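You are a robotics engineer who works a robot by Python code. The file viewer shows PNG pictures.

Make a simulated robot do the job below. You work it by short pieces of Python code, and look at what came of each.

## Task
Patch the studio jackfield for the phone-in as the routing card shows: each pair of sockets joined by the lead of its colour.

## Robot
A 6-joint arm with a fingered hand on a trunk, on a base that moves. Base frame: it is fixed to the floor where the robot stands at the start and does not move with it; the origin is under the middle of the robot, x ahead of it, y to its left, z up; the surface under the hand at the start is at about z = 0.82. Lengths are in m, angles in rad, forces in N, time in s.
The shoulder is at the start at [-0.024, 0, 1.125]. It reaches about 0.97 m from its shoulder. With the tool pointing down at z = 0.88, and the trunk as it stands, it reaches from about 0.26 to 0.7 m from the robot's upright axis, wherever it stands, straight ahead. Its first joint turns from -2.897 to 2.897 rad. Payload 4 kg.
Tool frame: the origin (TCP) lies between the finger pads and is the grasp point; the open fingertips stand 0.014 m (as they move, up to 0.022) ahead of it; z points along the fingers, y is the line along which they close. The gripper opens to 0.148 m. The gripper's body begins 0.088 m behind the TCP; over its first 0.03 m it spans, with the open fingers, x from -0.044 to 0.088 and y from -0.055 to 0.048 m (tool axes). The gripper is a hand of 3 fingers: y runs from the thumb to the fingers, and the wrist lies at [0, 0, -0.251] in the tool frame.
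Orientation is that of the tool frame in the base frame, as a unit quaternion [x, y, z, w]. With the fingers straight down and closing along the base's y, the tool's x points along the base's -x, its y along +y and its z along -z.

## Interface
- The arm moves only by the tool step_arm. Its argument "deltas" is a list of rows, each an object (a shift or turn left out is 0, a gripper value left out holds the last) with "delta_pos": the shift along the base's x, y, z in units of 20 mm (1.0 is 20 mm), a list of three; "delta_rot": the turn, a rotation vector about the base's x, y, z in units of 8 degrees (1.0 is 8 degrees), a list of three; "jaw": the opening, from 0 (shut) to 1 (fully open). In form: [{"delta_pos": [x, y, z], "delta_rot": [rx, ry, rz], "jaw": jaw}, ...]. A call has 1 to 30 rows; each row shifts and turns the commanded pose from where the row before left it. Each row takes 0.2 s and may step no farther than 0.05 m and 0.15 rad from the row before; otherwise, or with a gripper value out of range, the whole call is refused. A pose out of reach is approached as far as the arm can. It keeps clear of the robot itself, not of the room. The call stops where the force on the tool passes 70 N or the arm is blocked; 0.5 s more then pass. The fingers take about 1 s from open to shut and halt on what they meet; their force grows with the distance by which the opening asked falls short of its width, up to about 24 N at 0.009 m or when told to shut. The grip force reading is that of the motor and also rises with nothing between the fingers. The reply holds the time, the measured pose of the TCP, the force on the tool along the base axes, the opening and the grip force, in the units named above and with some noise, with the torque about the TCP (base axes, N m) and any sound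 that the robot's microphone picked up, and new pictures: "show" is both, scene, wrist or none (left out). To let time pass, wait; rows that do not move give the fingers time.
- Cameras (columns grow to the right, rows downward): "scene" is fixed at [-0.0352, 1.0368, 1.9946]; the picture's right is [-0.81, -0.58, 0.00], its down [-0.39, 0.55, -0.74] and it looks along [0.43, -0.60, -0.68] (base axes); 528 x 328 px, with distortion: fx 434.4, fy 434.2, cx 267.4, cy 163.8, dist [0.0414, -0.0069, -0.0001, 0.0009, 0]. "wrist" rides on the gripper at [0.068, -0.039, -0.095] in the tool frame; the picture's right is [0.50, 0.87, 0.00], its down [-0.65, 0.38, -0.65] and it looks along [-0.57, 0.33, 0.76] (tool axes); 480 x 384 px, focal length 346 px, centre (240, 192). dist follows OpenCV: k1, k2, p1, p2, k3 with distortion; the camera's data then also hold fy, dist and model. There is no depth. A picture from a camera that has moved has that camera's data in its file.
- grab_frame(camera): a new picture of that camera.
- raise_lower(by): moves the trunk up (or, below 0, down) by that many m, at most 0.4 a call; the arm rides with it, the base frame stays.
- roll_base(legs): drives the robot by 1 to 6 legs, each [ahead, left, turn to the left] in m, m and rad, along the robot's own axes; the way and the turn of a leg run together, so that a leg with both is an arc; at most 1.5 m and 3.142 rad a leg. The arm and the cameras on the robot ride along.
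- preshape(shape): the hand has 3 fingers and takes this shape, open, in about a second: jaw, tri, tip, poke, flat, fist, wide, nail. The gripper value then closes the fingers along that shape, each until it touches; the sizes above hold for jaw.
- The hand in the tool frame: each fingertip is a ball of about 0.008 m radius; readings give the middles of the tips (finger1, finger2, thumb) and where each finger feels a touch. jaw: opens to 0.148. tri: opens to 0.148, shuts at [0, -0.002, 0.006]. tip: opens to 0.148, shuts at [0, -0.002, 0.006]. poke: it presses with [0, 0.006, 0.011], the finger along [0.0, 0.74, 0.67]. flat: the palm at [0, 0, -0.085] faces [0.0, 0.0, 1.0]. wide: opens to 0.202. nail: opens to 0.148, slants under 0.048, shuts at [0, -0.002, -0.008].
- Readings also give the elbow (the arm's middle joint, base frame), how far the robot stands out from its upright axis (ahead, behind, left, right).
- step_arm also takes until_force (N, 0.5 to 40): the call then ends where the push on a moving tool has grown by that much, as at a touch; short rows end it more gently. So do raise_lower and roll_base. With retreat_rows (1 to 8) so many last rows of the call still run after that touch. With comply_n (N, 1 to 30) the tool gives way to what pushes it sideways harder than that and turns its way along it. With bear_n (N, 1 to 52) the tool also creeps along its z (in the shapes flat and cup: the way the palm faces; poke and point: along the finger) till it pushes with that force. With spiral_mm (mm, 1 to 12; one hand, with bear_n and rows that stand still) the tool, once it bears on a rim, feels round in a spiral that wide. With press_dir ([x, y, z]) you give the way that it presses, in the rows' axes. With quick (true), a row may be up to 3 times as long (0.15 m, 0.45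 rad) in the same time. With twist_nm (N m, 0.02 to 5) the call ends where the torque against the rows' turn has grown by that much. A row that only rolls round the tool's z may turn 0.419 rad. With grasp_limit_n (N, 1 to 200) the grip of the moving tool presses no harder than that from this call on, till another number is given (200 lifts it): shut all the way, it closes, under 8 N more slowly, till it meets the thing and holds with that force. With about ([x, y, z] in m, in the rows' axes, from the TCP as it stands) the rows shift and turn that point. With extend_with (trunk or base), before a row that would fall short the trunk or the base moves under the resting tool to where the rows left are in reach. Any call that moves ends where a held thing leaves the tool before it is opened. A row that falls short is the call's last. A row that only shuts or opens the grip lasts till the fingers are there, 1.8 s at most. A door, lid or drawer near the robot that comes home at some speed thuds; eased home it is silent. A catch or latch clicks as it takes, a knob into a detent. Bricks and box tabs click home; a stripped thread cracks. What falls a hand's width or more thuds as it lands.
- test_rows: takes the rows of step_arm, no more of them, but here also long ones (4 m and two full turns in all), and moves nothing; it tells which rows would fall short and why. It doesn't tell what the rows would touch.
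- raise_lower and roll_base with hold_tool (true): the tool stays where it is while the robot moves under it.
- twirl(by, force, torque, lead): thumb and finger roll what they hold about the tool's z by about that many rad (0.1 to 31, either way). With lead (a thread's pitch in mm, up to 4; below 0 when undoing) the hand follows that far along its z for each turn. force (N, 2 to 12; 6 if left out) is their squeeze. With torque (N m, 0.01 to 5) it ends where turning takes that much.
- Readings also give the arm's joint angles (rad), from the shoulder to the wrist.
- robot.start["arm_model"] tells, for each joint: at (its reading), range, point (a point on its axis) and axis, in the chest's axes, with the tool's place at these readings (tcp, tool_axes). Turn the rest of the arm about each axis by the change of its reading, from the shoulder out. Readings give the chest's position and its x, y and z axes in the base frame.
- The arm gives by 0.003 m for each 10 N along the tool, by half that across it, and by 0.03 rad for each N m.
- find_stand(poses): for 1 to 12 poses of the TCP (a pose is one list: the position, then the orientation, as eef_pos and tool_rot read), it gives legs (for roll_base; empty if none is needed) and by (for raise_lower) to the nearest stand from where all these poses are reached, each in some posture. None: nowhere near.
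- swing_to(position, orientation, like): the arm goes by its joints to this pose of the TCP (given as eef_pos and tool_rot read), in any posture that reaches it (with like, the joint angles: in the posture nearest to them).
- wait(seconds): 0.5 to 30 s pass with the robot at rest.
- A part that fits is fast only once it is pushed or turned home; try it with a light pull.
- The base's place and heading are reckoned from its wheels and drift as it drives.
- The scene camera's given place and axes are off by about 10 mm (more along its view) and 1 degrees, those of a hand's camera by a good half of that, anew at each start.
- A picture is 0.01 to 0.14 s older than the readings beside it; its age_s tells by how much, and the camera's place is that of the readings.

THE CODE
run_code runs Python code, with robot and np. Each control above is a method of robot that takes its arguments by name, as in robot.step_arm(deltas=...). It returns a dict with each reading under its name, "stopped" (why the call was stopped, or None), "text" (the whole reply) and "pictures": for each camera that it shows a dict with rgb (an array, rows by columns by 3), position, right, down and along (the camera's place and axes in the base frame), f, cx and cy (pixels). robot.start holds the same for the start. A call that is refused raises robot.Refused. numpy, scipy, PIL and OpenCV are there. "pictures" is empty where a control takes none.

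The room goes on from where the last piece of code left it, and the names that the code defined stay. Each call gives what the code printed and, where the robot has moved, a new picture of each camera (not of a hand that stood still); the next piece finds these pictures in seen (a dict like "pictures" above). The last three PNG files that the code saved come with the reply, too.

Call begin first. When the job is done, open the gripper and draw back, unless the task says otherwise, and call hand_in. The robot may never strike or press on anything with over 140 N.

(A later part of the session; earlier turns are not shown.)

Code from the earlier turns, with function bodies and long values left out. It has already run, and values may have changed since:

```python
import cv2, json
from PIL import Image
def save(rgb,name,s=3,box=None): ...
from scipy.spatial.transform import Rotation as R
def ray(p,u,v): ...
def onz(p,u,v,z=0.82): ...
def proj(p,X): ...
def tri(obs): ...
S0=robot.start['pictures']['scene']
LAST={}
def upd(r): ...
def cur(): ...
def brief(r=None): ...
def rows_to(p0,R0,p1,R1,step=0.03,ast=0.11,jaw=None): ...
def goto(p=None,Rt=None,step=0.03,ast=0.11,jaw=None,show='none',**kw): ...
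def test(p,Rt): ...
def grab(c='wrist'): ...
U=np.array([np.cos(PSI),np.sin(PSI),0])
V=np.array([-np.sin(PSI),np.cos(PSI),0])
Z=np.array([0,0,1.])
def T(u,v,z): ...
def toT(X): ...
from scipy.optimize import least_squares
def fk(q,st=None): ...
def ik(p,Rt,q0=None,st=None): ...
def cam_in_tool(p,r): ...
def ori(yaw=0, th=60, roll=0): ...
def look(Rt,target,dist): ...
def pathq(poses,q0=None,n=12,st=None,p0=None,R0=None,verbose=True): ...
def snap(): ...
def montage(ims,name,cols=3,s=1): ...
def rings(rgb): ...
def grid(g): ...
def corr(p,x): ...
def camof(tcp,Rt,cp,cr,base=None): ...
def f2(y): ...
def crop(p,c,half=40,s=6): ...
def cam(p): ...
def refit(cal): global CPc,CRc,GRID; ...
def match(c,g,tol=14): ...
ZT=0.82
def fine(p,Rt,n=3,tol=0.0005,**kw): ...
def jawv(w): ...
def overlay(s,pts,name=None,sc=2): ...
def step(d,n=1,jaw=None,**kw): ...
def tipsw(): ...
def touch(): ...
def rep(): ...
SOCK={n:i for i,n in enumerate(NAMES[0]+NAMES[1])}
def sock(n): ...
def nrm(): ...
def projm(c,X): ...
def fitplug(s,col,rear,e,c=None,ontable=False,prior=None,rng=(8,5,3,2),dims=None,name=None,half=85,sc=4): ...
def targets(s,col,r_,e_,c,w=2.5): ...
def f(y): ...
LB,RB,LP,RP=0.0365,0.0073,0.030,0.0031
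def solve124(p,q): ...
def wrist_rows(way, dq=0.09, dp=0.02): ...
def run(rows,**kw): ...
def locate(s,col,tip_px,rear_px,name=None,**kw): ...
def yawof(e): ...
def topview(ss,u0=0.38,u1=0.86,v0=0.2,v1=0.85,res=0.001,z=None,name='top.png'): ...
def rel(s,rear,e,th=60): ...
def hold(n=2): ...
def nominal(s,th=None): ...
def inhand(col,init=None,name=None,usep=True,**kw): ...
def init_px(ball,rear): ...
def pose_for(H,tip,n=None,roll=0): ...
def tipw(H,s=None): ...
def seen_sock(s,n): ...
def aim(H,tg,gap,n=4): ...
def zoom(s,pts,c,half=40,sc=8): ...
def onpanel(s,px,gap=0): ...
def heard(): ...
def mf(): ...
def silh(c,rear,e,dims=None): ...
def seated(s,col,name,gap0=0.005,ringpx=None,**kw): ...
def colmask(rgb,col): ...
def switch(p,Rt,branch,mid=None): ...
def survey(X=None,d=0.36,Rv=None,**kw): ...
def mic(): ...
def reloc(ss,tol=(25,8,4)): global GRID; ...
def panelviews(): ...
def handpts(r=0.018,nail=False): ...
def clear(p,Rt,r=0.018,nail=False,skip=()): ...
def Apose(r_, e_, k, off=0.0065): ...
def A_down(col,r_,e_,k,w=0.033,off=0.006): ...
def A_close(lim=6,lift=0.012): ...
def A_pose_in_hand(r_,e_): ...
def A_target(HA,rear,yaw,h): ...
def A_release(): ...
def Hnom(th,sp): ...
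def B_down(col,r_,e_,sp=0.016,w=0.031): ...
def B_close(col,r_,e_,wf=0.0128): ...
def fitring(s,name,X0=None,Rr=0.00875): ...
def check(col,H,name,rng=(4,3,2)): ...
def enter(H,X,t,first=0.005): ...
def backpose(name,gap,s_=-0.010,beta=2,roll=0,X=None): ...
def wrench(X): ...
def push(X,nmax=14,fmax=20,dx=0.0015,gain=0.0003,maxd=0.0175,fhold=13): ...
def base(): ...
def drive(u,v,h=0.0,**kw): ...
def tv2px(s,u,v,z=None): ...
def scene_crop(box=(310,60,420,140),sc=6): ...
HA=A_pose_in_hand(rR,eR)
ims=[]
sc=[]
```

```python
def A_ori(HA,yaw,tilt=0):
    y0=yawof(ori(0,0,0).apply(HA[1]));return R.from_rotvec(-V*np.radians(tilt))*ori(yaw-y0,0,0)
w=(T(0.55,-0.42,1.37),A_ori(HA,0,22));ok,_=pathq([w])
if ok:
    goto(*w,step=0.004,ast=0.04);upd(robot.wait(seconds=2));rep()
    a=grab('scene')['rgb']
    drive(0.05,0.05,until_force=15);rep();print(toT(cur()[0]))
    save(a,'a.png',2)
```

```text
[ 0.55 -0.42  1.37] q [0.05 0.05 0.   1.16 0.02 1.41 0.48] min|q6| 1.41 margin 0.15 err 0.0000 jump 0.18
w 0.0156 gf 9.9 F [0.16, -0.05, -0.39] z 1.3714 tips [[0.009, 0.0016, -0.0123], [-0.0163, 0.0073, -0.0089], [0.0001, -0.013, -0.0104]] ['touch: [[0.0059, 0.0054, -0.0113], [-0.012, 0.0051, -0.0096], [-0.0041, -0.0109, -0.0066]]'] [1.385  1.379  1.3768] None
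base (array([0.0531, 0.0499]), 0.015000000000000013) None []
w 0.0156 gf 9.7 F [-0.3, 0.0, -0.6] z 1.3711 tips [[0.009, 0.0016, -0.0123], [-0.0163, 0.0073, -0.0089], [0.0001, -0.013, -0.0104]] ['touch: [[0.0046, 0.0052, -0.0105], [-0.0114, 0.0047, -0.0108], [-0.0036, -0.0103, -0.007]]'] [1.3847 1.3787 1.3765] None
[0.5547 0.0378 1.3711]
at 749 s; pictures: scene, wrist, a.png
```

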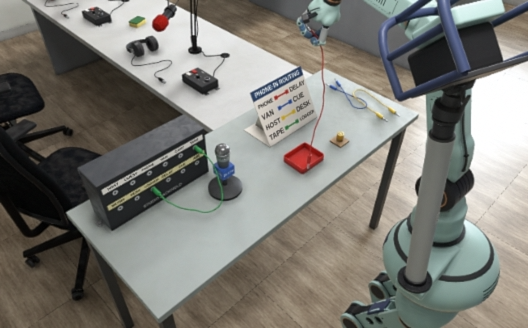

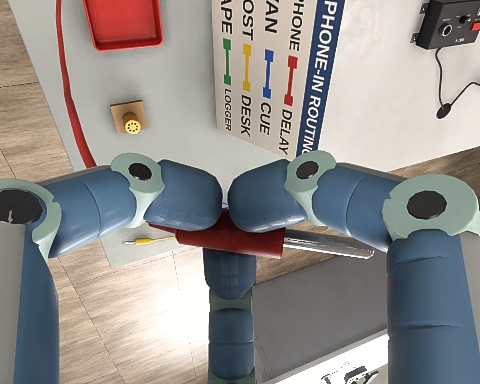

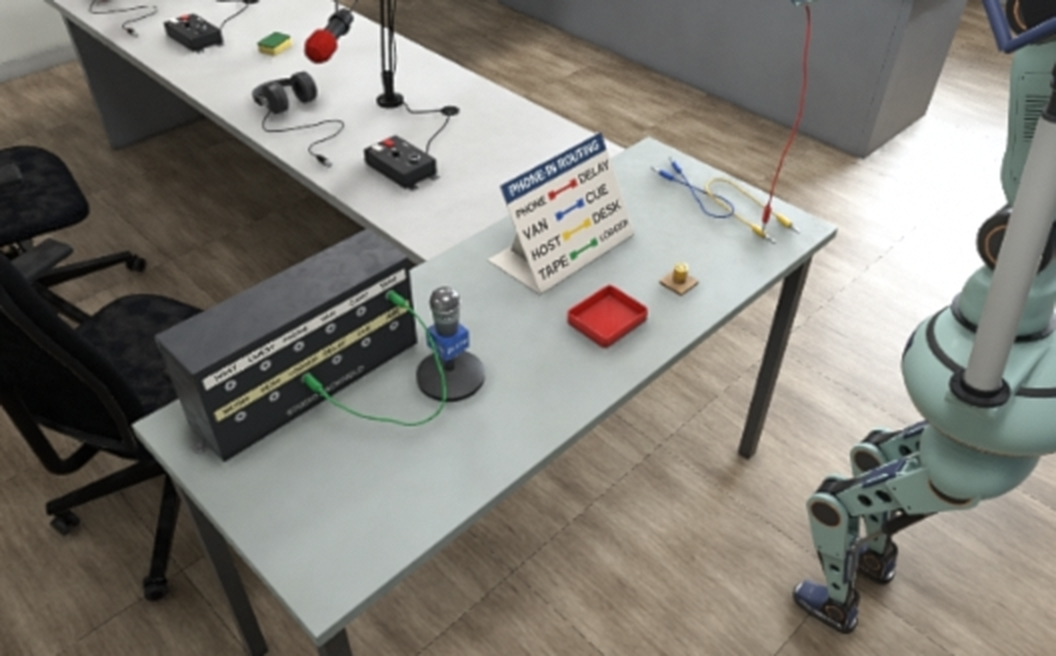

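```python
drive(0.07,0.50,until_force=15);upd(robot.wait(seconds=4));rep();print(toT(cur()[0]))
goto(T(0.58,0.66,1.37),None,step=0.005);upd(robot.wait(seconds=5))
S=grab('scene');p=cur()[0]
im=cv2.resize(S['rgb'],None,fx=3,fy=3,interpolation=cv2.INTER_CUBIC)
for du in(0,-0.06):
    for dz in np.arange(0,0.56,0.05):
        u,v=(proj(S,p+U*du-Z*dz)+.5)*3;cv2.drawMarker(im,(int(u),int(v)),(255,0,255) if du==0 else (0,255,255),cv2.MARKER_CROSS,8,1)
Image.fromarray(im[:,0:1000]).save('a.png')
```

```text
base (array([0.0784, 0.5011]), -0.015999999999999986) None []
w 0.0156 gf 9.8 F [0.04, 0.18, -0.58] z 1.3725 tips [[0.009, 0.0016, -0.0123], [-0.0163, 0.0073, -0.0089], [0.0001, -0.013, -0.0104]] ['touch: [[0.0054, 0.0054, -0.0109], [-0.0122, 0.005, -0.0102], [-0.0041, -0.0098, -0.0064]]'] [1.3861 1.3801 1.3779] None
[0.5781 0.4744 1.3725]
at 778 s; pictures: scene, wrist, a.png
```

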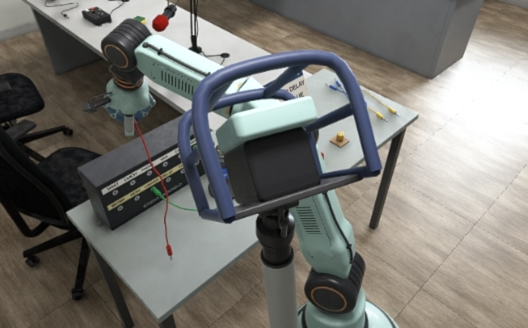

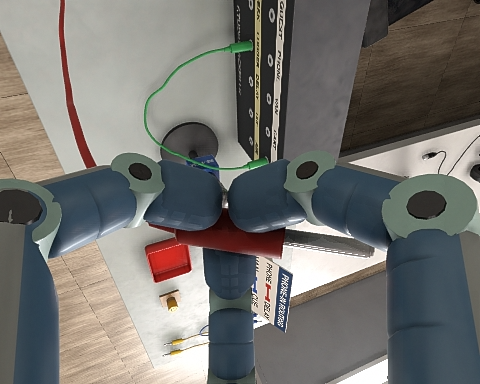

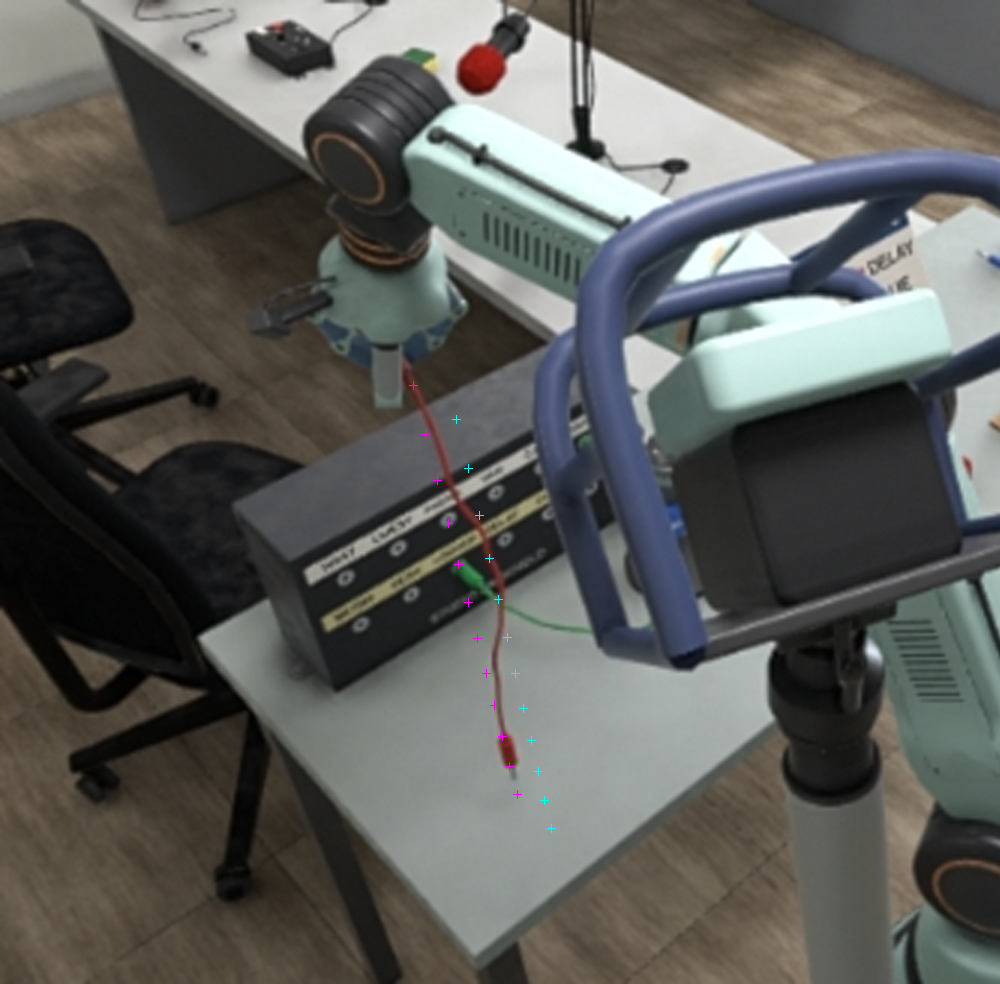

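```python
G0=np.r_[0.8027,0.5032,0.9377,-0.0073,0,0,0.0644,0.0753];GG=grid(G0)
pts=[(GG[SOCK[n]],a) for n,a in dict(TAPE=(585,442),CART=(542,467),VAN=(495,493),PHONE=(447,519),GUEST=(398,548),HOST=(346,577),METER=(361,624),DESK=(411,595),LOGGER=(459,567),DELAY=(505,539),CUE=(548,513),AIR=(591,488)).items()]
pts+=[(T(0.687,0.3105,1.009),(667,452)),(T(0.7201,0.52,0.827),(522,638)),(T(0.6574,0.5703,0.827),(519,692)),(T(0.732,0.029,0.821),(812,437)),(T(0.725,-0.258,0.821),(950,355))]
def f(y):
    c=corr(S0,y);return np.r_[np.concatenate([proj(c,X)-((np.array(a)+.5)/3-.5) for X,a in pts])/0.4,y[:3]/0.012,y[3:]/0.02]
so=least_squares(f,np.zeros(6));SC=corr(S0,so.x);print(so.x,np.abs(so.fun).max())
print('corners',[toT(onz(SC,a/3,b/3,ZT)) for a,b in((478,962),(200,638),(1255,345))])
goto(T(0.66,0.68,1.37),R.from_rotvec(U*np.radians(20))*A_ori(HA,0,22),step=0.004,ast=0.04);upd(robot.wait(seconds=6));rep()
s=snap();S=grab('scene')
montage([crop(s,(130,100),110,3),crop(dict(rgb=S['rgb']),(150,230),55,6)],'a.png',2)
```

```text
[ 0.0229 -0.0133  0.0024 -0.0156  0.0019  0.0012] 4.481718831873067
corners [array([0.4262, 0.7855, 0.82  ]), array([0.9913, 0.7822, 0.82  ]), array([ 0.4156, -0.596 ,  0.82  ])]
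w 0.0156 gf 9.9 F [-0.07, -0.04, -0.47] z 1.3717 tips [[0.009, 0.0016, -0.0123], [-0.0154, 0.0072, -0.009], [0.0001, -0.013, -0.0104]] ['touch: [[0.0047, 0.005, -0.0107], [-0.0108, 0.005, -0.0105], [-0.0032, -0.0089, -0.008]]'] [1.3869 1.3732 1.379 ] None
at 789 s; pictures: scene, wrist, a.png
```

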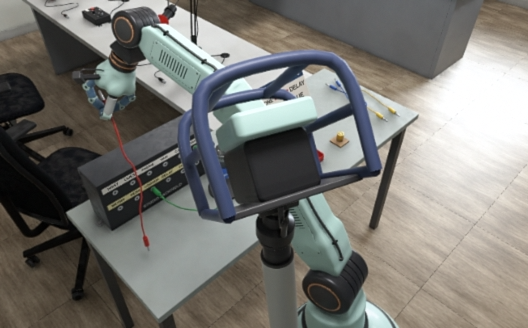

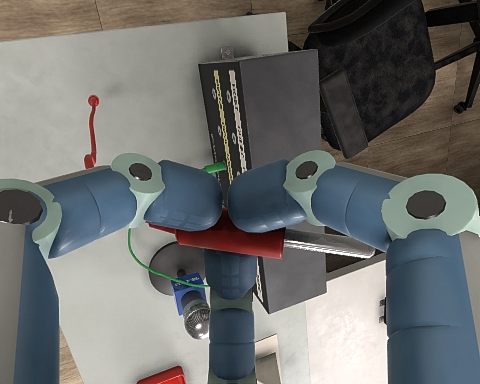

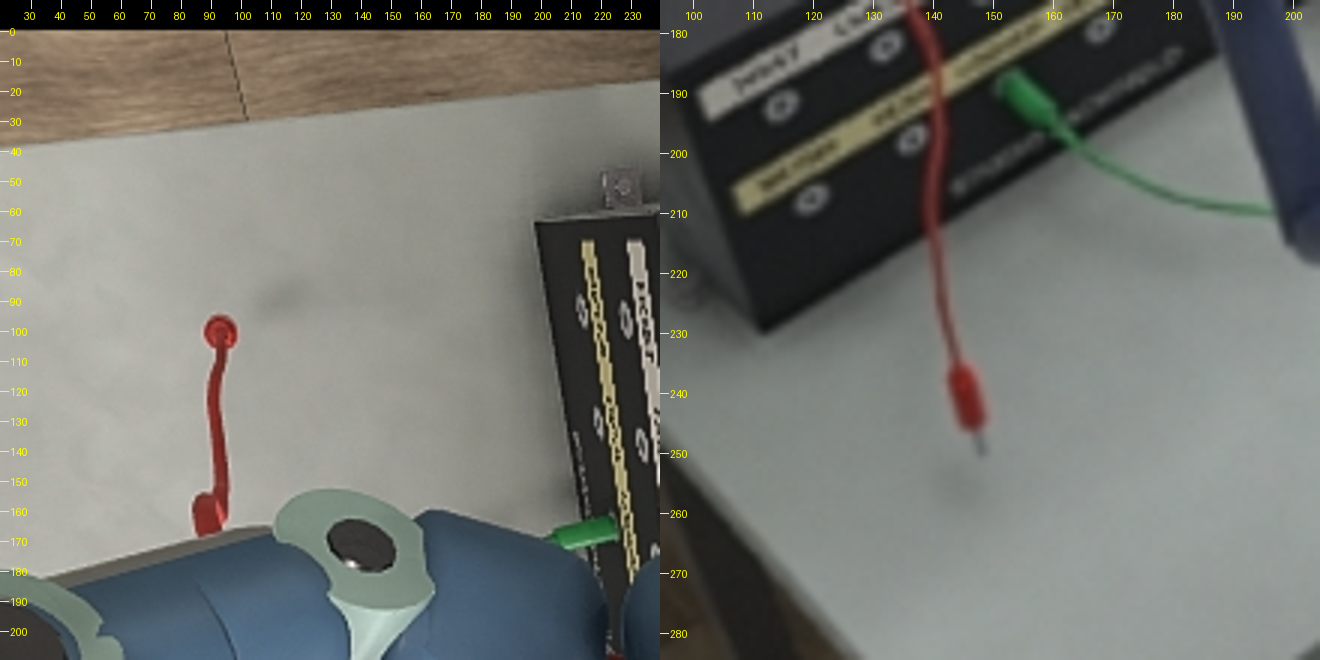

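```python
a=tri([(cam(s),93,100),(SC,148.3,250.5)]);print(toT(a[0]),a[1],toT(cur()[0]))
print('jf corner',toT(onz(cam(s),197.5,64,ZT)),'edge',toT(onz(cam(s),100,30,ZT)),toT(onz(cam(s),0,41,ZT)))
```

```text
[0.6035 0.6894 0.8865] [0.0008, 0.0008] [0.6574 0.6812 1.3717]
jf corner [0.7938 0.7176 0.82  ] edge [0.6406 0.7899 0.82  ] [0.495 0.789 0.82 ]
at 789 s; pictures: none, as the robot has not moved
```

```python
Rl=lambda t,sd=20:R.from_rotvec(U*np.radians(sd))*A_ori(HA,0,t)
way=[(T(0.735,0.655,1.33),Rl(35)),(T(0.735,0.655,1.30),Rl(35)),(T(0.66,0.655,1.255),Rl(30)),(T(0.60,0.655,1.19),Rl(25))]
ok,_=pathq(way);ims=[]
if ok:
    for i,w in enumerate(way):
        goto(*w,step=0.005,ast=0.04)
        if i==0:upd(robot.wait(seconds=5))
        else:hold(3);ims.append(snap()['rgb'])
    montage(ims,'a.png',3,1.2)
```

```text
[0.735 0.655 1.33 ] q [-0.18  0.35  0.    0.96  0.19  1.04  0.75] min|q6| 1.04 margin 0.60 err 0.0000 jump 0.03
[0.735 0.655 1.3  ] q [-0.18  0.33  0.    1.08  0.2   0.94  0.73] min|q6| 0.94 margin 0.94 err 0.0000 jump 0.01
[0.66  0.655 1.255] q [-0.19  0.15  0.    1.44  0.25  0.85  0.67] min|q6| 0.85 margin 1.07 err 0.0000 jump 0.04
[0.6   0.655 1.19 ] q [-0.2   0.06  0.    1.73  0.31  0.74  0.6 ] min|q6| 0.74 margin 0.84 err 0.0000 jump 0.03
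at 813 s; pictures: scene, wrist, a.png
```

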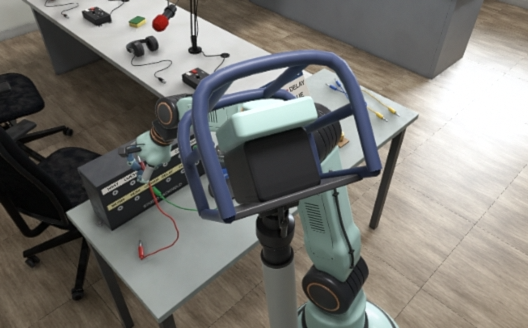

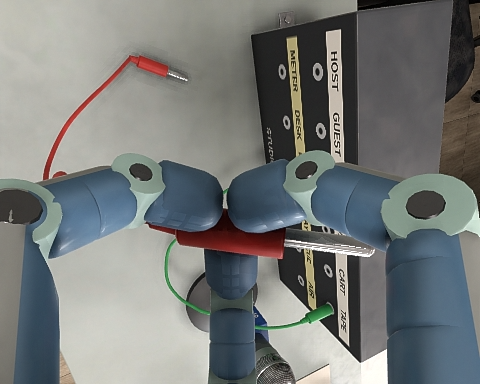

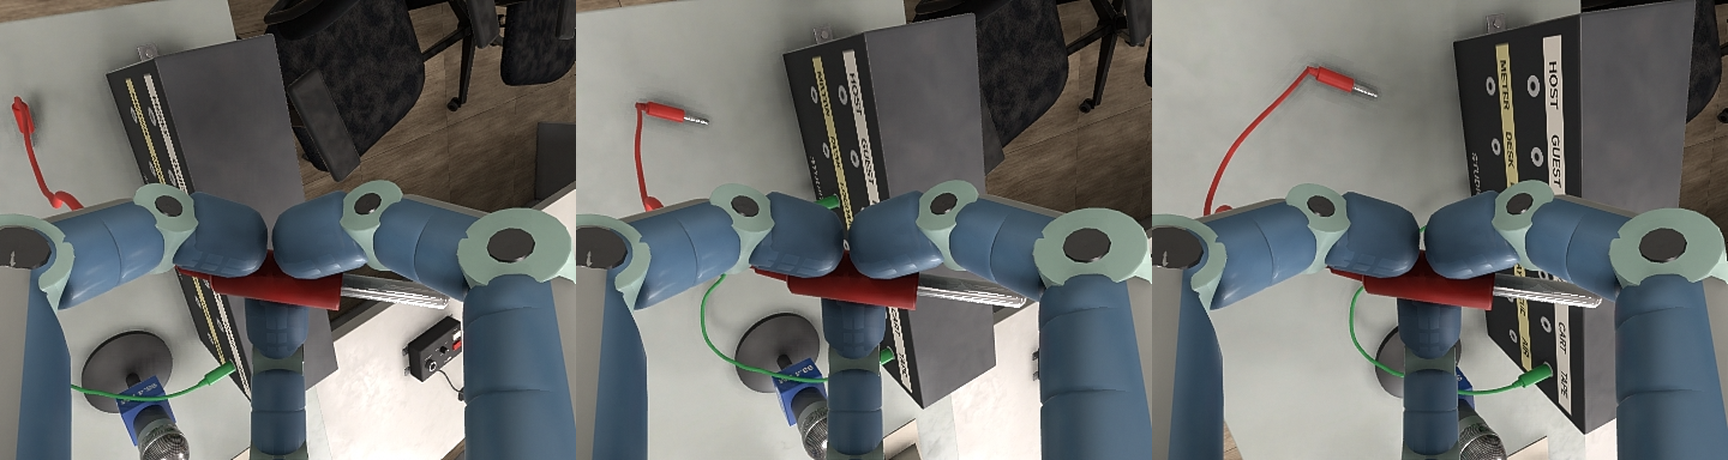

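```python
way=[(T(0.59,0.60,1.11),Rl(18)),(T(0.60,0.575,1.02),Rl(10)),(T(0.62,0.57,0.94),Rl(3,12))]
ok,_=pathq(way);ims=[]
if ok:
    for i,w in enumerate(way):
        goto(*w,step=0.006,ast=0.04);hold(3);ims.append(grab('scene')['rgb'][170:320,80:250])
    montage(ims,'a.png',3,3.5)
```

```text
[0.59 0.6  1.11] q [-0.05  0.15  0.    1.81  0.46  0.76  0.32] min|q6| 0.75 margin 0.75 err 0.0000 jump 0.02
[0.6   0.575 1.02 ] q [0.01 0.36 0.   1.76 0.5  0.79 0.19] min|q6| 0.76 margin 0.76 err 0.0000 jump 0.02
[0.62 0.57 0.94] q [-0.04  0.57  0.    1.6   0.28  0.8   0.36] min|q6| 0.78 margin 0.82 err 0.0000 jump 0.02
at 827 s; pictures: scene, wrist, a.png
```

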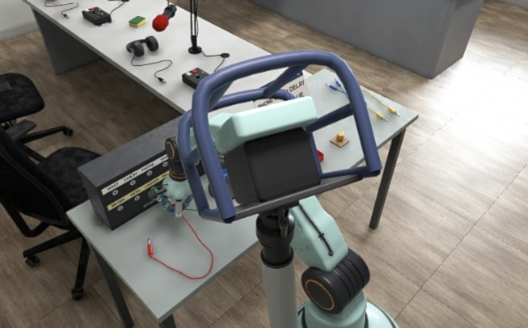

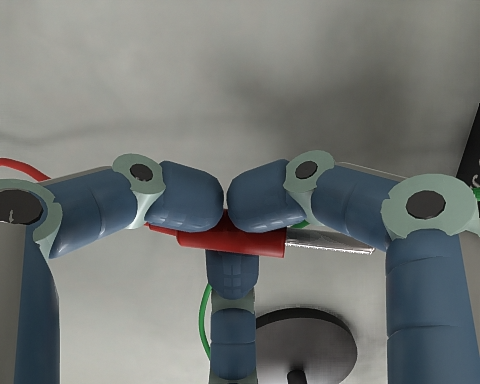

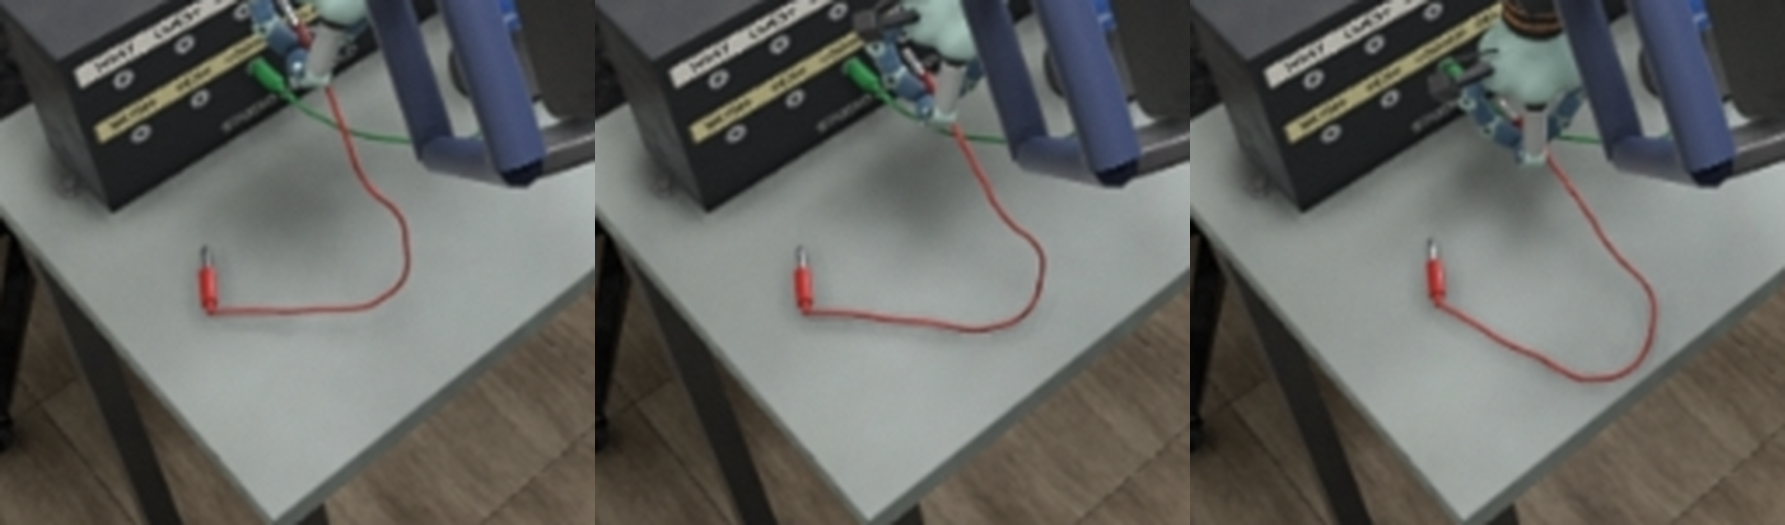

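```python
w=A_target(HA,T(0.655,0.61,0),0,0.05);print(clear(*w,0.02,True));goto(*w,step=0.006,ast=0.04)
w=A_target(HA,T(0.66,0.612,0),0,0.016);goto(*w,step=0.005,ast=0.04);hold();s0=snap()
s=A_release()
step(Z*0.07,4)
s=survey(T(0.62,0.60,ZT),0.38,ori(0,12,-20));topview([s],v0=0.35,v1=0.85,res=0.0007)
```

```text
{'mic': 188, 'panel': 69, 'table': 50, 'LOGGER': 65, 'TAPE': 216}
[0.769, 0.4967, 0.8178] touch
at 847 s; pictures: scene, wrist, a.png, top.png
```

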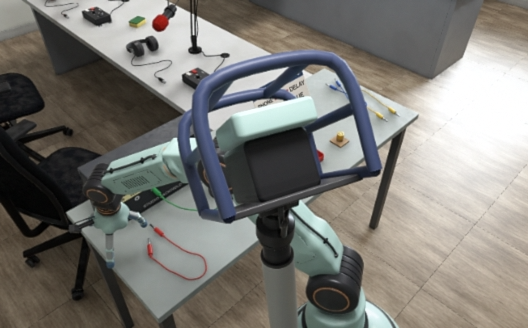

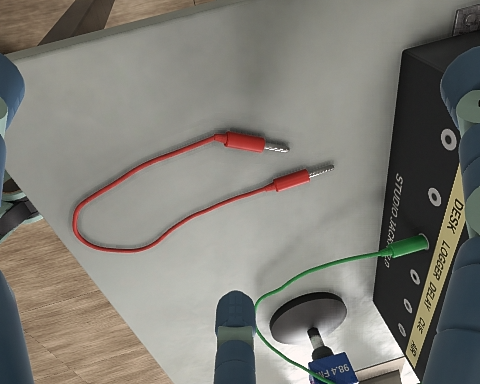

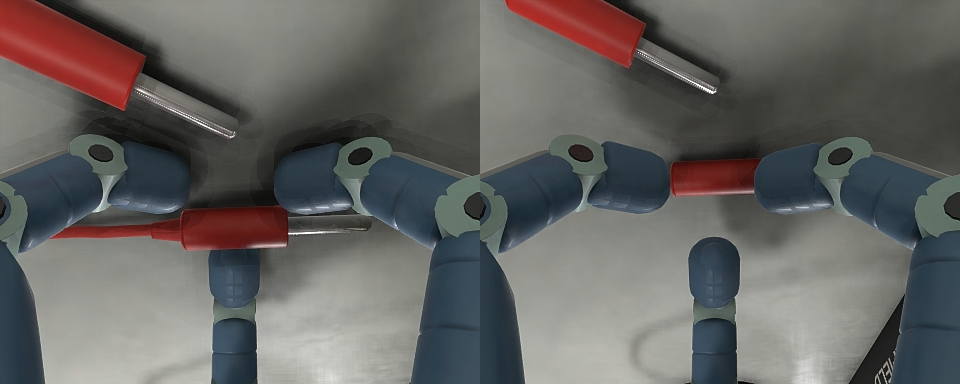

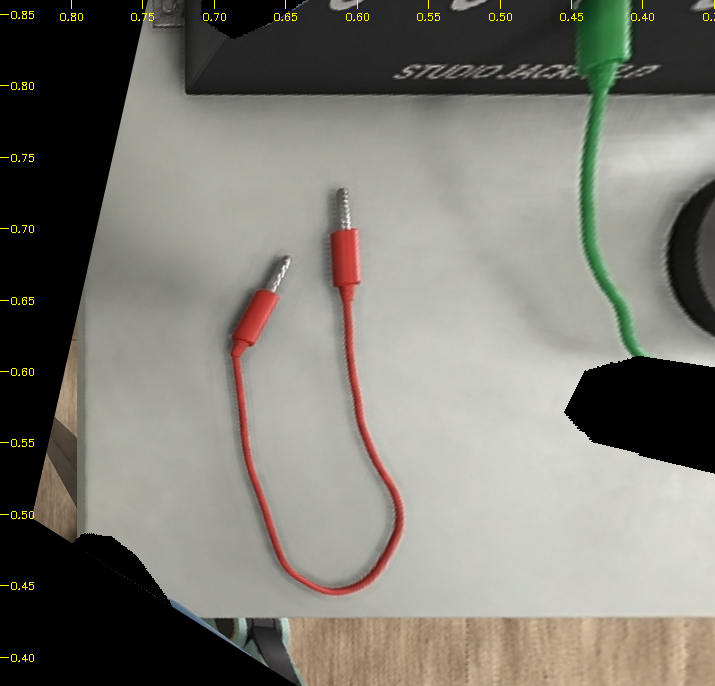

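```python
rR,eR,info=locate(s,'r',(333,166.5),(274.5,184.5),half=50,sc=5)
goto(T(0.65,0.66,1.07),ori(0,20,-50))
ss=panelviews();reloc(ss)
upd(robot.preshape(shape='tri'));step(Z*0,1,jaw=jawv(0.031))
TH=56
switch(T(0.64,0.60,1.02),ori(0,64),-1)
rR,eR=B_down('r',rR,eR,0.016)
```

```text
rear [0.6599 0.6115 0.8273] yaw 5.3 len 0.0661 61 0.64
[0.6487 0.6475 1.0661] q [-0.31  0.35  0.    1.63 -0.23  0.68  0.44] min|q6| 0.68 margin 0.94 err 0.0000 jump 0.01
[0.5811 0.5582 1.04  ] q [-0.15  0.18  0.    1.97 -0.15  0.48 -0.63] min|q6| 0.48 margin 0.59 err 0.0000 jump 0.10
reloc [10, 10] rms 0.12 [ 0.7944  0.5097  0.9377 -0.0003] shift [-0.0088  0.0056  0.0008  0.0096]
switch to [-0.28  0.37  0.    2.27  0.37 -0.77  0.86] 17 every row is in reach
[-0.278, 0.365, 0.0, 2.271, 0.356, -0.768, 0.869]
[0.6594 0.6109 0.8273] 3.170531963366166 51 0.45
w 0.0307 gf 0.1 F [-0.7, -0.8, 0.4] z 0.8424 tips [[0.0204, 0.0116, 0.0062], [-0.0204, 0.0117, 0.0064], [0.0001, -0.0226, 0.0055]] ['touch: [-, -, [-0.0048, -0.0247, 0.0149]]'] [0.8584 0.8289 0.8301] stopped in row 8: the force on the tool changed by as much as was asked; the commanded pose now lies on the row's line, as far along as the tool got
at 869 s; pictures: scene, wrist, a.png
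```

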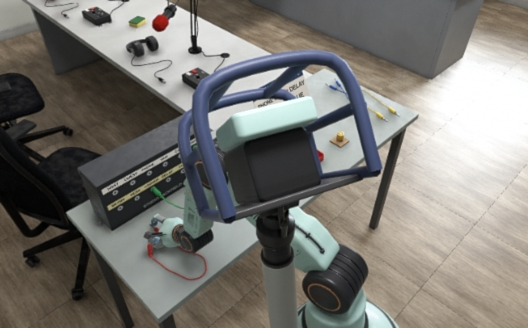

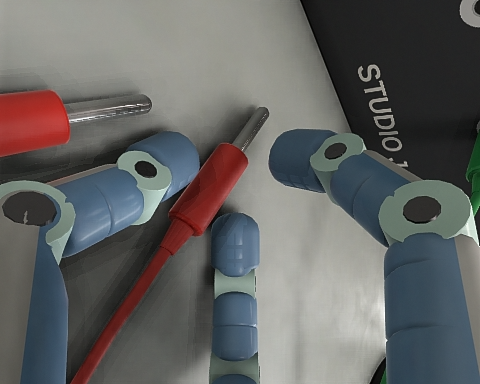

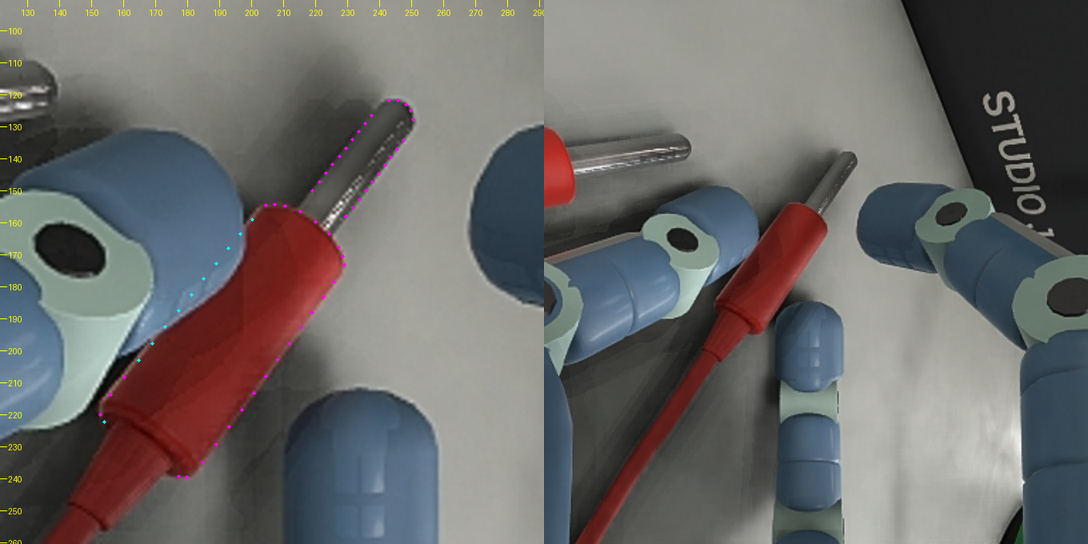

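```python
def autoH(col,sp):
    s=snap();best=None;tips=s['tcp']+s['Rt'].apply(s['tips']);mid=(tips[1]+tips[2])/2;lat=(tips[2]-tips[1]);lat/=np.linalg.norm(lat)
    def prior(r,e):
        d=mid-r;d=d-(d@e)*e;return [d@lat/0.0005]
    M=s['Rt']*ori(0,TH).inv()
    for ds in(0.002,-0.001):
        for pit in(-3,1,5):
            e=T(np.cos(np.radians(pit)),0.015,np.sin(np.radians(pit)));e/=np.linalg.norm(e);r0=T(0,0,-0.0112)-e*(sp-ds)
            r_,e_,info=fitplug(s,col,s['tcp']+M.apply(r0),M.apply(e),prior=prior,rng=(5,3,2));sc=info['n']-15*info['rms']
            if best is None or sc>best[0]:best=(sc,r_,e_)
    return (s['Rt'].inv().apply(best[1]-s['tcp']),s['Rt'].inv().apply(best[2]))
def B_close(col,sp,wf=0.0128):
    for w,dz in ((0.027,0.003),(0.0235,0.003),(0.020,0.002),(0.0166,0.001)):
        step(-Z*dz,2,jaw=jawv(w));hold()
    rep()
    step(Z*0.006,3);step(Z*0,1,jaw=jawv(wf));step(Z*0.008,4);hold();rep()
    H,im,s=inhand(col,autoH(col,sp),rng=(3,2),name='a.png');return H
H=B_close('r',0.016)
```

```text
w 0.0184 gf 4.8 F [0.41, 0.79, 6.82] z 0.8358 tips [[0.0081, 0.0053, 0.0021], [-0.0122, 0.0091, 0.0046], [0.0001, -0.0135, 0.0034]] ['touch: [-, [-0.011, 0.0031, 0.0048], [-0.0037, -0.0118, 0.0102]]'] [0.8426 0.8282 0.8284] None
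w 0.0166 gf 4.5 F [-0.23, 0.07, -0.5] z 0.8483 tips [[0.0085, 0.0036, 0.0031], [-0.0128, 0.0073, 0.0055], [0.0007, -0.0155, 0.0053]] ['touch: [-, [-0.0105, 0.0017, 0.0054], [-0.004, -0.0098, 0.0056]]'] [0.8541 0.8391 0.8394] None
tips(s,lat,up) [[21.5, 1.6, 17.1], [14.4, -12.5, 1.8], [15.5, 14.0, 1.8]] pitch -2.9 yaw 2.3 tip [ 0.0518  0.0024 -0.0135] n 37 0.3 gf 4.7 w 0.0166
at 880 s; pictures: scene, wrist, a.png
```

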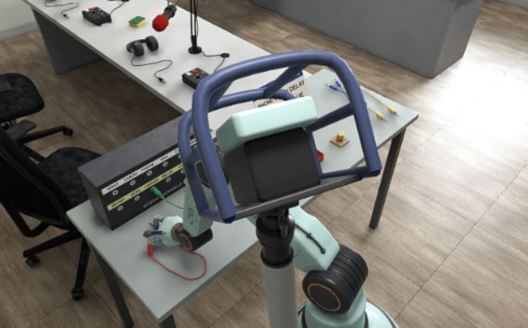

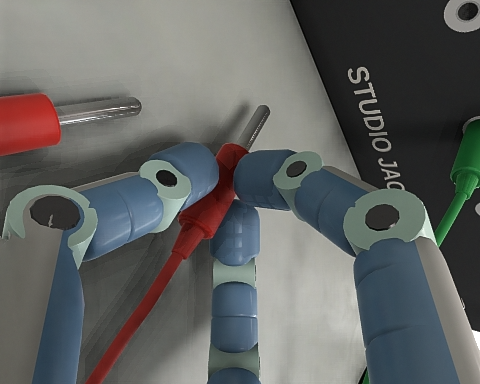

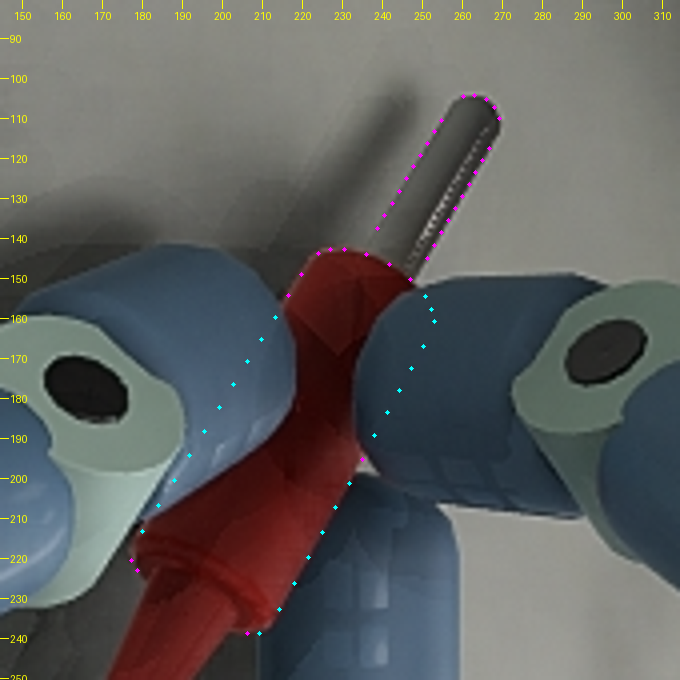

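```python
def carry(col,H,tips,**kw):
    for tp,yw,ro in tips:
        w=pose_for(H,tp,n=R.from_euler('z',yw,degrees=True).apply(nrm()),roll=ro);print(clear(*w,r=0.016))
        goto(*w,step=0.004,ast=0.035,**kw);hold();H,im,s=inhand(col,H,rng=(4,3,2))
        if LAST['grip_force']<1.5 or LAST['stopped']:print('LOST?');break
    return H
D=sock('DELAY')
H=carry('r',H,[(T(0.735,0.60,0.925),0,0),(D-nrm()*0.035+Z*0.028,0,0),(D-nrm()*0.009,0,0)])
H,X,t,s=check('r',H,'DELAY')
```

```text
{'mic': 202, 'panel': 89, 'table': 96, 'LOGGER': 63, 'TAPE': 223}
tips(s,lat,up) [[21.6, 2.5, 17.3], [13.7, -11.6, 2.3], [15.4, 14.9, 2.3]] pitch -0.8 yaw 3.7 tip [ 0.0523  0.0032 -0.0121] n 37 0.76 gf 4.7 w 0.0166
{'mic': 85, 'panel': 65, 'table': 99, 'LOGGER': 51, 'TAPE': 106}
tips(s,lat,up) [[22.3, 1.7, 16.7], [14.2, -12.4, 1.9], [15.4, 14.1, 1.9]] pitch 0.7 yaw 2.6 tip [ 0.0521  0.0027 -0.0103] n 40 0.71 gf 5.0 w 0.0166
{'mic': 83, 'panel': 38, 'table': 72, 'LOGGER': 27, 'TAPE': 104}
tips(s,lat,up) [[22.3, 1.7, 16.8], [14.3, -12.3, 2.0], [15.4, 14.2, 2.0]] pitch 0.5 yaw 2.6 tip [ 0.052   0.0026 -0.0106] n 35 0.79 gf 4.6 w 0.0166
tips(s,lat,up) [[22.2, 1.8, 16.9], [14.2, -12.3, 2.0], [15.4, 14.2, 2.0]] pitch 0.5 yaw 2.6 tip [ 0.0521  0.0026 -0.0107] n 35 0.79 gf 4.5 w 0.0166
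ring [-0.     -0.0001 -0.0004] 48 0.03 tip-ring [-0.0113 -0.0011 -0.0006] dir [-0.     -0.0054 -0.0077] F [-0.1487  0.4009 -0.34  ]
at 898 s; pictures: scene, wrist, a.png
```

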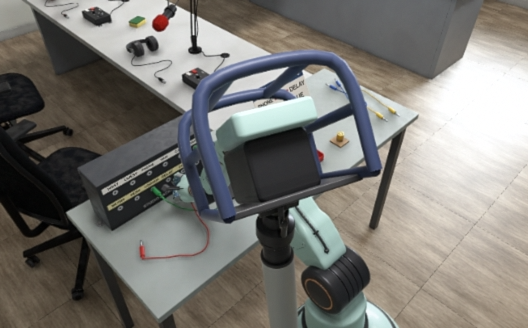

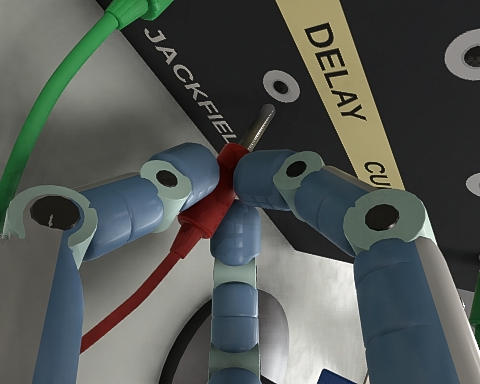

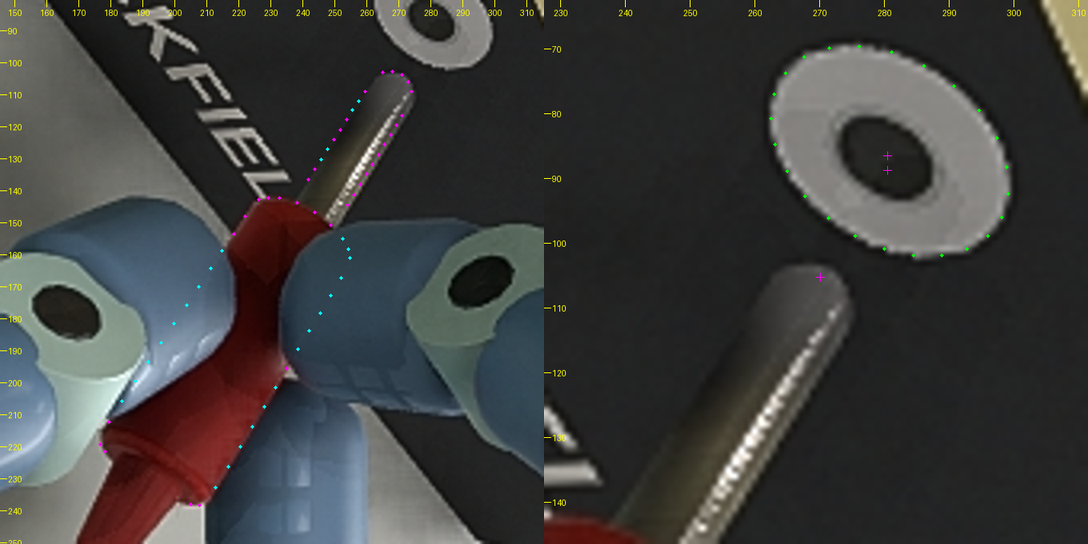

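```python
def close_in(col,H,name,X,t):
    for i in range(4):
        d=X-nrm()*0.004-t
        if i and np.hypot(d@V,d[2])<0.0009:return H,X,t,True
        step(d,max(2,int(np.linalg.norm(d)/0.002)),until_force=2);hold()
        H,X,t,s=check(col,H,name)
    d=X-t;return H,X,t,np.hypot(d@V,d[2])<0.0012
H,X,t,ok=close_in('r',H,'DELAY',X,t)
if ok:enter(H,X,t)
```

```text
tips(s,lat,up) [[22.3, 1.6, 16.7], [14.3, -12.5, 1.9], [15.4, 14.0, 1.9]] pitch 0.5 yaw 2.3 tip [ 0.052   0.0024 -0.0105] n 34 0.78 gf 4.4 w 0.0166
ring [ 0.      0.0005 -0.0003] 42 0.01 tip-ring [-0.0034  0.0009  0.0005] dir [-0.0001 -0.0107 -0.0076] F [-0.1036  0.013  -0.52  ]
tips(s,lat,up) [[22.5, 1.9, 16.9], [14.2, -12.1, 2.2], [15.6, 14.4, 2.2]] pitch 1.2 yaw 3.1 tip [ 0.052   0.003  -0.0102] n 35 0.8 gf 4.0 w 0.0166
ring [ 0.      0.0001 -0.0012] 43 0.14 tip-ring [-0.0039  0.0006 -0.0002] dir [-0.      0.0044  0.0045] F [-0.3076  0.08   -0.41  ]
depth [ 0.0041 -0.0029  0.0005] [-0.534  -0.1407 -0.08  ] gf 4.4 
depth [ 0.0109 -0.0007  0.0011] [-0.9949  1.0289  0.22  ] gf 4.8 TOUCH
at 908 s; pictures: scene, wrist, a.png
```

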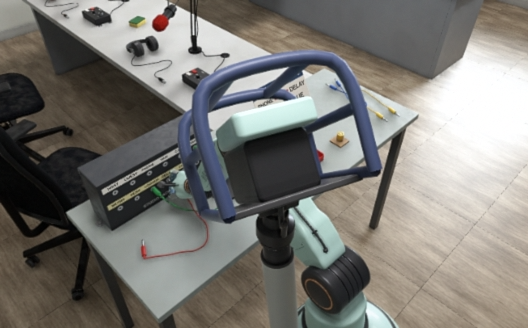

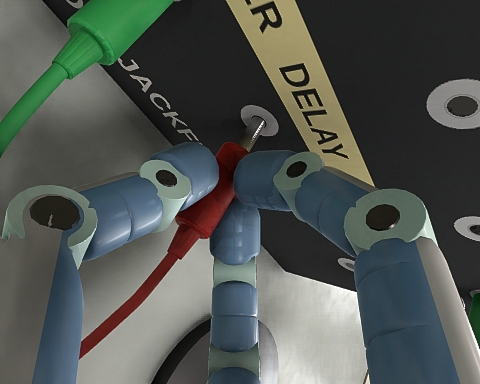

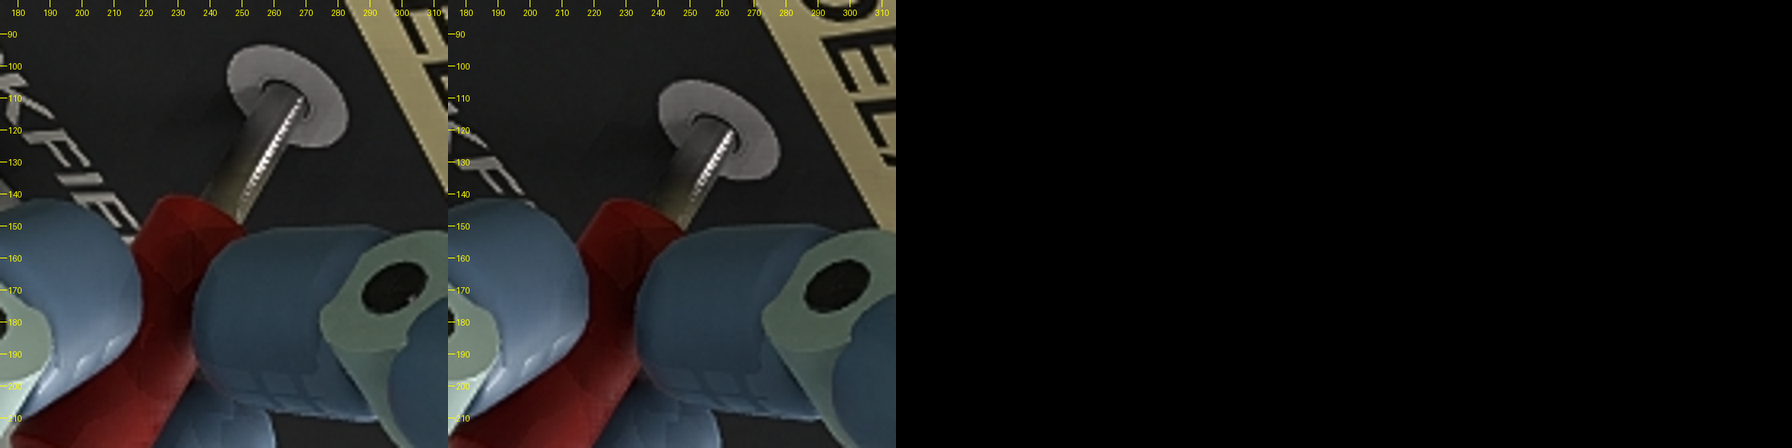

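```python
def deepen(H,X,goal=0.0185):
    for i in range(4):
        rem=goal-(tipw(H)[0]-X)@nrm()
        if rem<0.001:break
        step(nrm()*min(rem,0.007),7,until_force=5);st=LAST['stopped'];hold()
        print('depth',toT(tipw(H)[0]-X),mf(),'gf',LAST['grip_force'],'TOUCH' if st else '')
        if st:break
    return (tipw(H)[0]-X)@nrm()
def to_back(name,X,dep,beta=12,roll=0):
    step(Z*0,1,jaw=jawv(0.028));hold();ims=[crop(snap(),(235,165),70,4)]
    pT,R9=backpose(name,LP-dep,-0.010,beta,roll,X);print(clear(pT,R9,0.022,skip=[name]))
    goto(pT,R9,step=0.004,ast=0.05,until_force=4);fine(pT,R9,until_force=4);ims.append(crop(snap(),(235,165),70,4));print(mf())
    montage(ims,'a.png',2)
dep=deepen(H,X)
if dep>0.016:to_back('DELAY',X,dep)
```

```text
depth [0.0151 0.0008 0.0004] [-3.9801  0.8705  0.91  ] gf 9.2 
depth [ 0.0178 -0.0007  0.0017] [-2.7823  2.1271  2.85  ] gf 9.2 TOUCH
{'mic': 62, 'panel': 45, 'table': 49, 'LOGGER': 27, 'TAPE': 116}
[-0.1799 -0.4968  0.36  ]
at 920 s; pictures: scene, wrist, a.png
```

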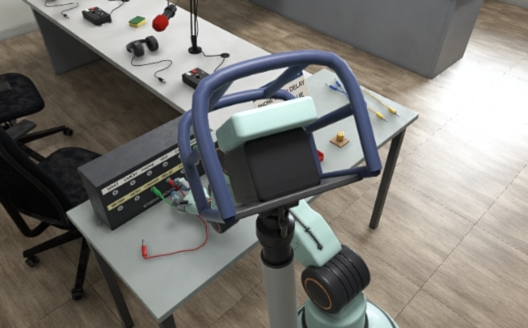

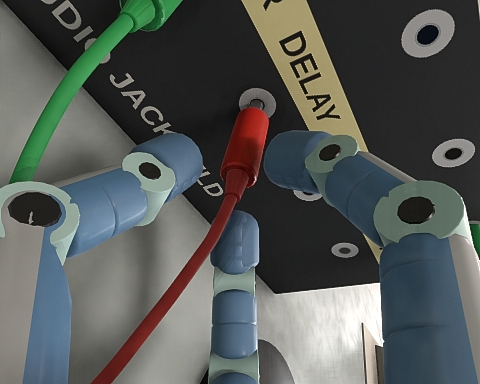

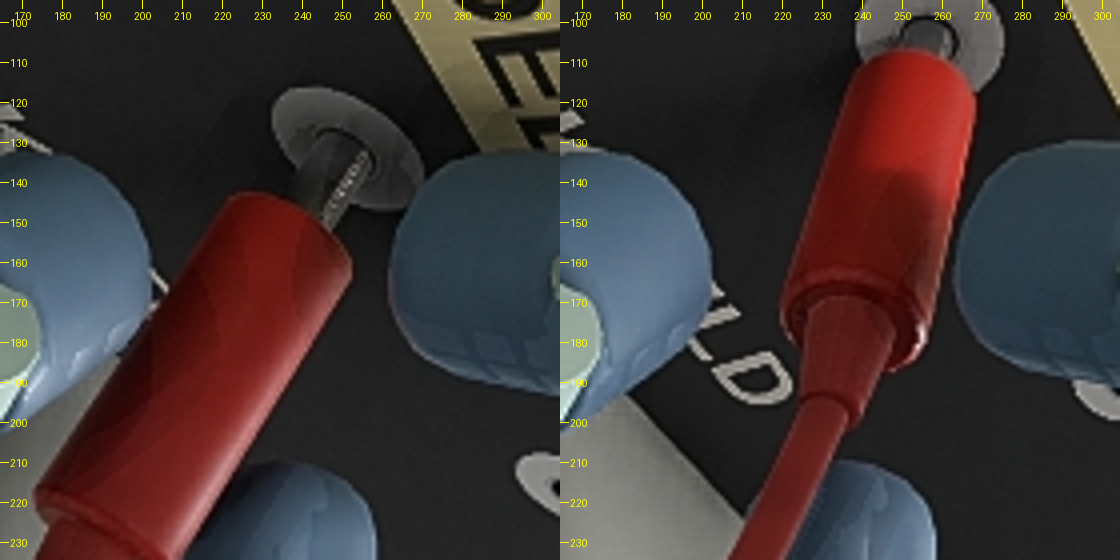

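```python
def back_push(name,X):
    step(Z*0,1,jaw=jawv(0.009));hold();rep();ims=[crop(snap(),(235,150),70,4)]
    ok=push(X,22,19,dx=0.002,gain=0.0002,maxd=0.023)
    ims.append(crop(snap(),(235,150),70,4))
    if ok:
        for i in range(3):
            r=upd(robot.step_arm(deltas=[{'delta_pos':list((nrm()*0.0015)/2/0.02)}]*2+[{}]*3));print('after',mf(),heard())
            if mf()[0]<-13:break
    step(-nrm()*0.003,2,jaw=jawv(0.032));step(-nrm()*0.008,3);hold();ims.append(crop(snap(),(235,150),70,4));montage(ims,'a.png',3);return ok
print(back_push('DELAY',X))
```

```text
w 0.0094 gf 0.1 F [-1.27, -0.15, 0.24] z 0.9011 tips [[0.0111, 0.0074, 0.0062], [-0.0111, 0.0054, 0.0054], [0.0002, -0.0123, 0.0058]] ['touch: [[0.007, 0.004, 0.0119], -, -]'] [0.9128 0.8932 0.8941] None
[ 0.0016 -0.0021  0.0014] [-0.7  0.4  0.9] [-0.02  0.03 -0.03] 0.1 [] 
[ 0.0021 -0.0019  0.0005] [-2.7  0.   1. ] [ 0.    0.04 -0.02] 0.0 [] 
[ 0.0034 -0.0021  0.0003] [-4.   0.4  0.9] [-0.01  0.07  0.02] 0.1 [] 
[ 0.005  -0.0005  0.0004] [-8.1 -0.7  1.8] [0.02 0.13 0.04] 0.0 [] 
[0.0088 0.0005 0.0008] [-5.2 -0.6  1.3] [-0.01  0.06  0.04] 0.1 [] 
[ 0.01   -0.0002  0.0005] [-5.1  0.1  0.1] [ 0.03  0.03 -0.02] 0.1 [] 
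[ 0.01   -0.001   0.0005] [-6.4  0.1  0.2] [-0.01 -0.01 -0.  ] 0.2 [] 
[ 0.0124 -0.0004  0.0004] [-8.6  0.1  0.3] [-0.01 -0.02 -0.  ] 0.0 [] 
[ 0.0129 -0.0009  0.0001] [-9.9  0.7  0.3] [ 0.02 -0.02 -0.02] 0.0 [] 
[ 0.0145 -0.0014 -0.0005] [-12.5   1.6   1. ] [ 0.01  0.01 -0.11] 0.1 [] 
[ 0.0174 -0.0007 -0.0006] [-9.4 -0.4  1. ] [ 0.02  0.03 -0.01] 0.1 [] 
[ 0.0195 -0.0009  0.0001] [-8.9 -0.4  1.2] [0.03 0.02 0.02] 0.0 [] 
[ 0.0231 -0.0012  0.0005] [-8.6  0.   0.3] [ 0.02 -0.05  0.05] 0.1 [] 
False
at 943 s; pictures: scene, wrist, a.png
```

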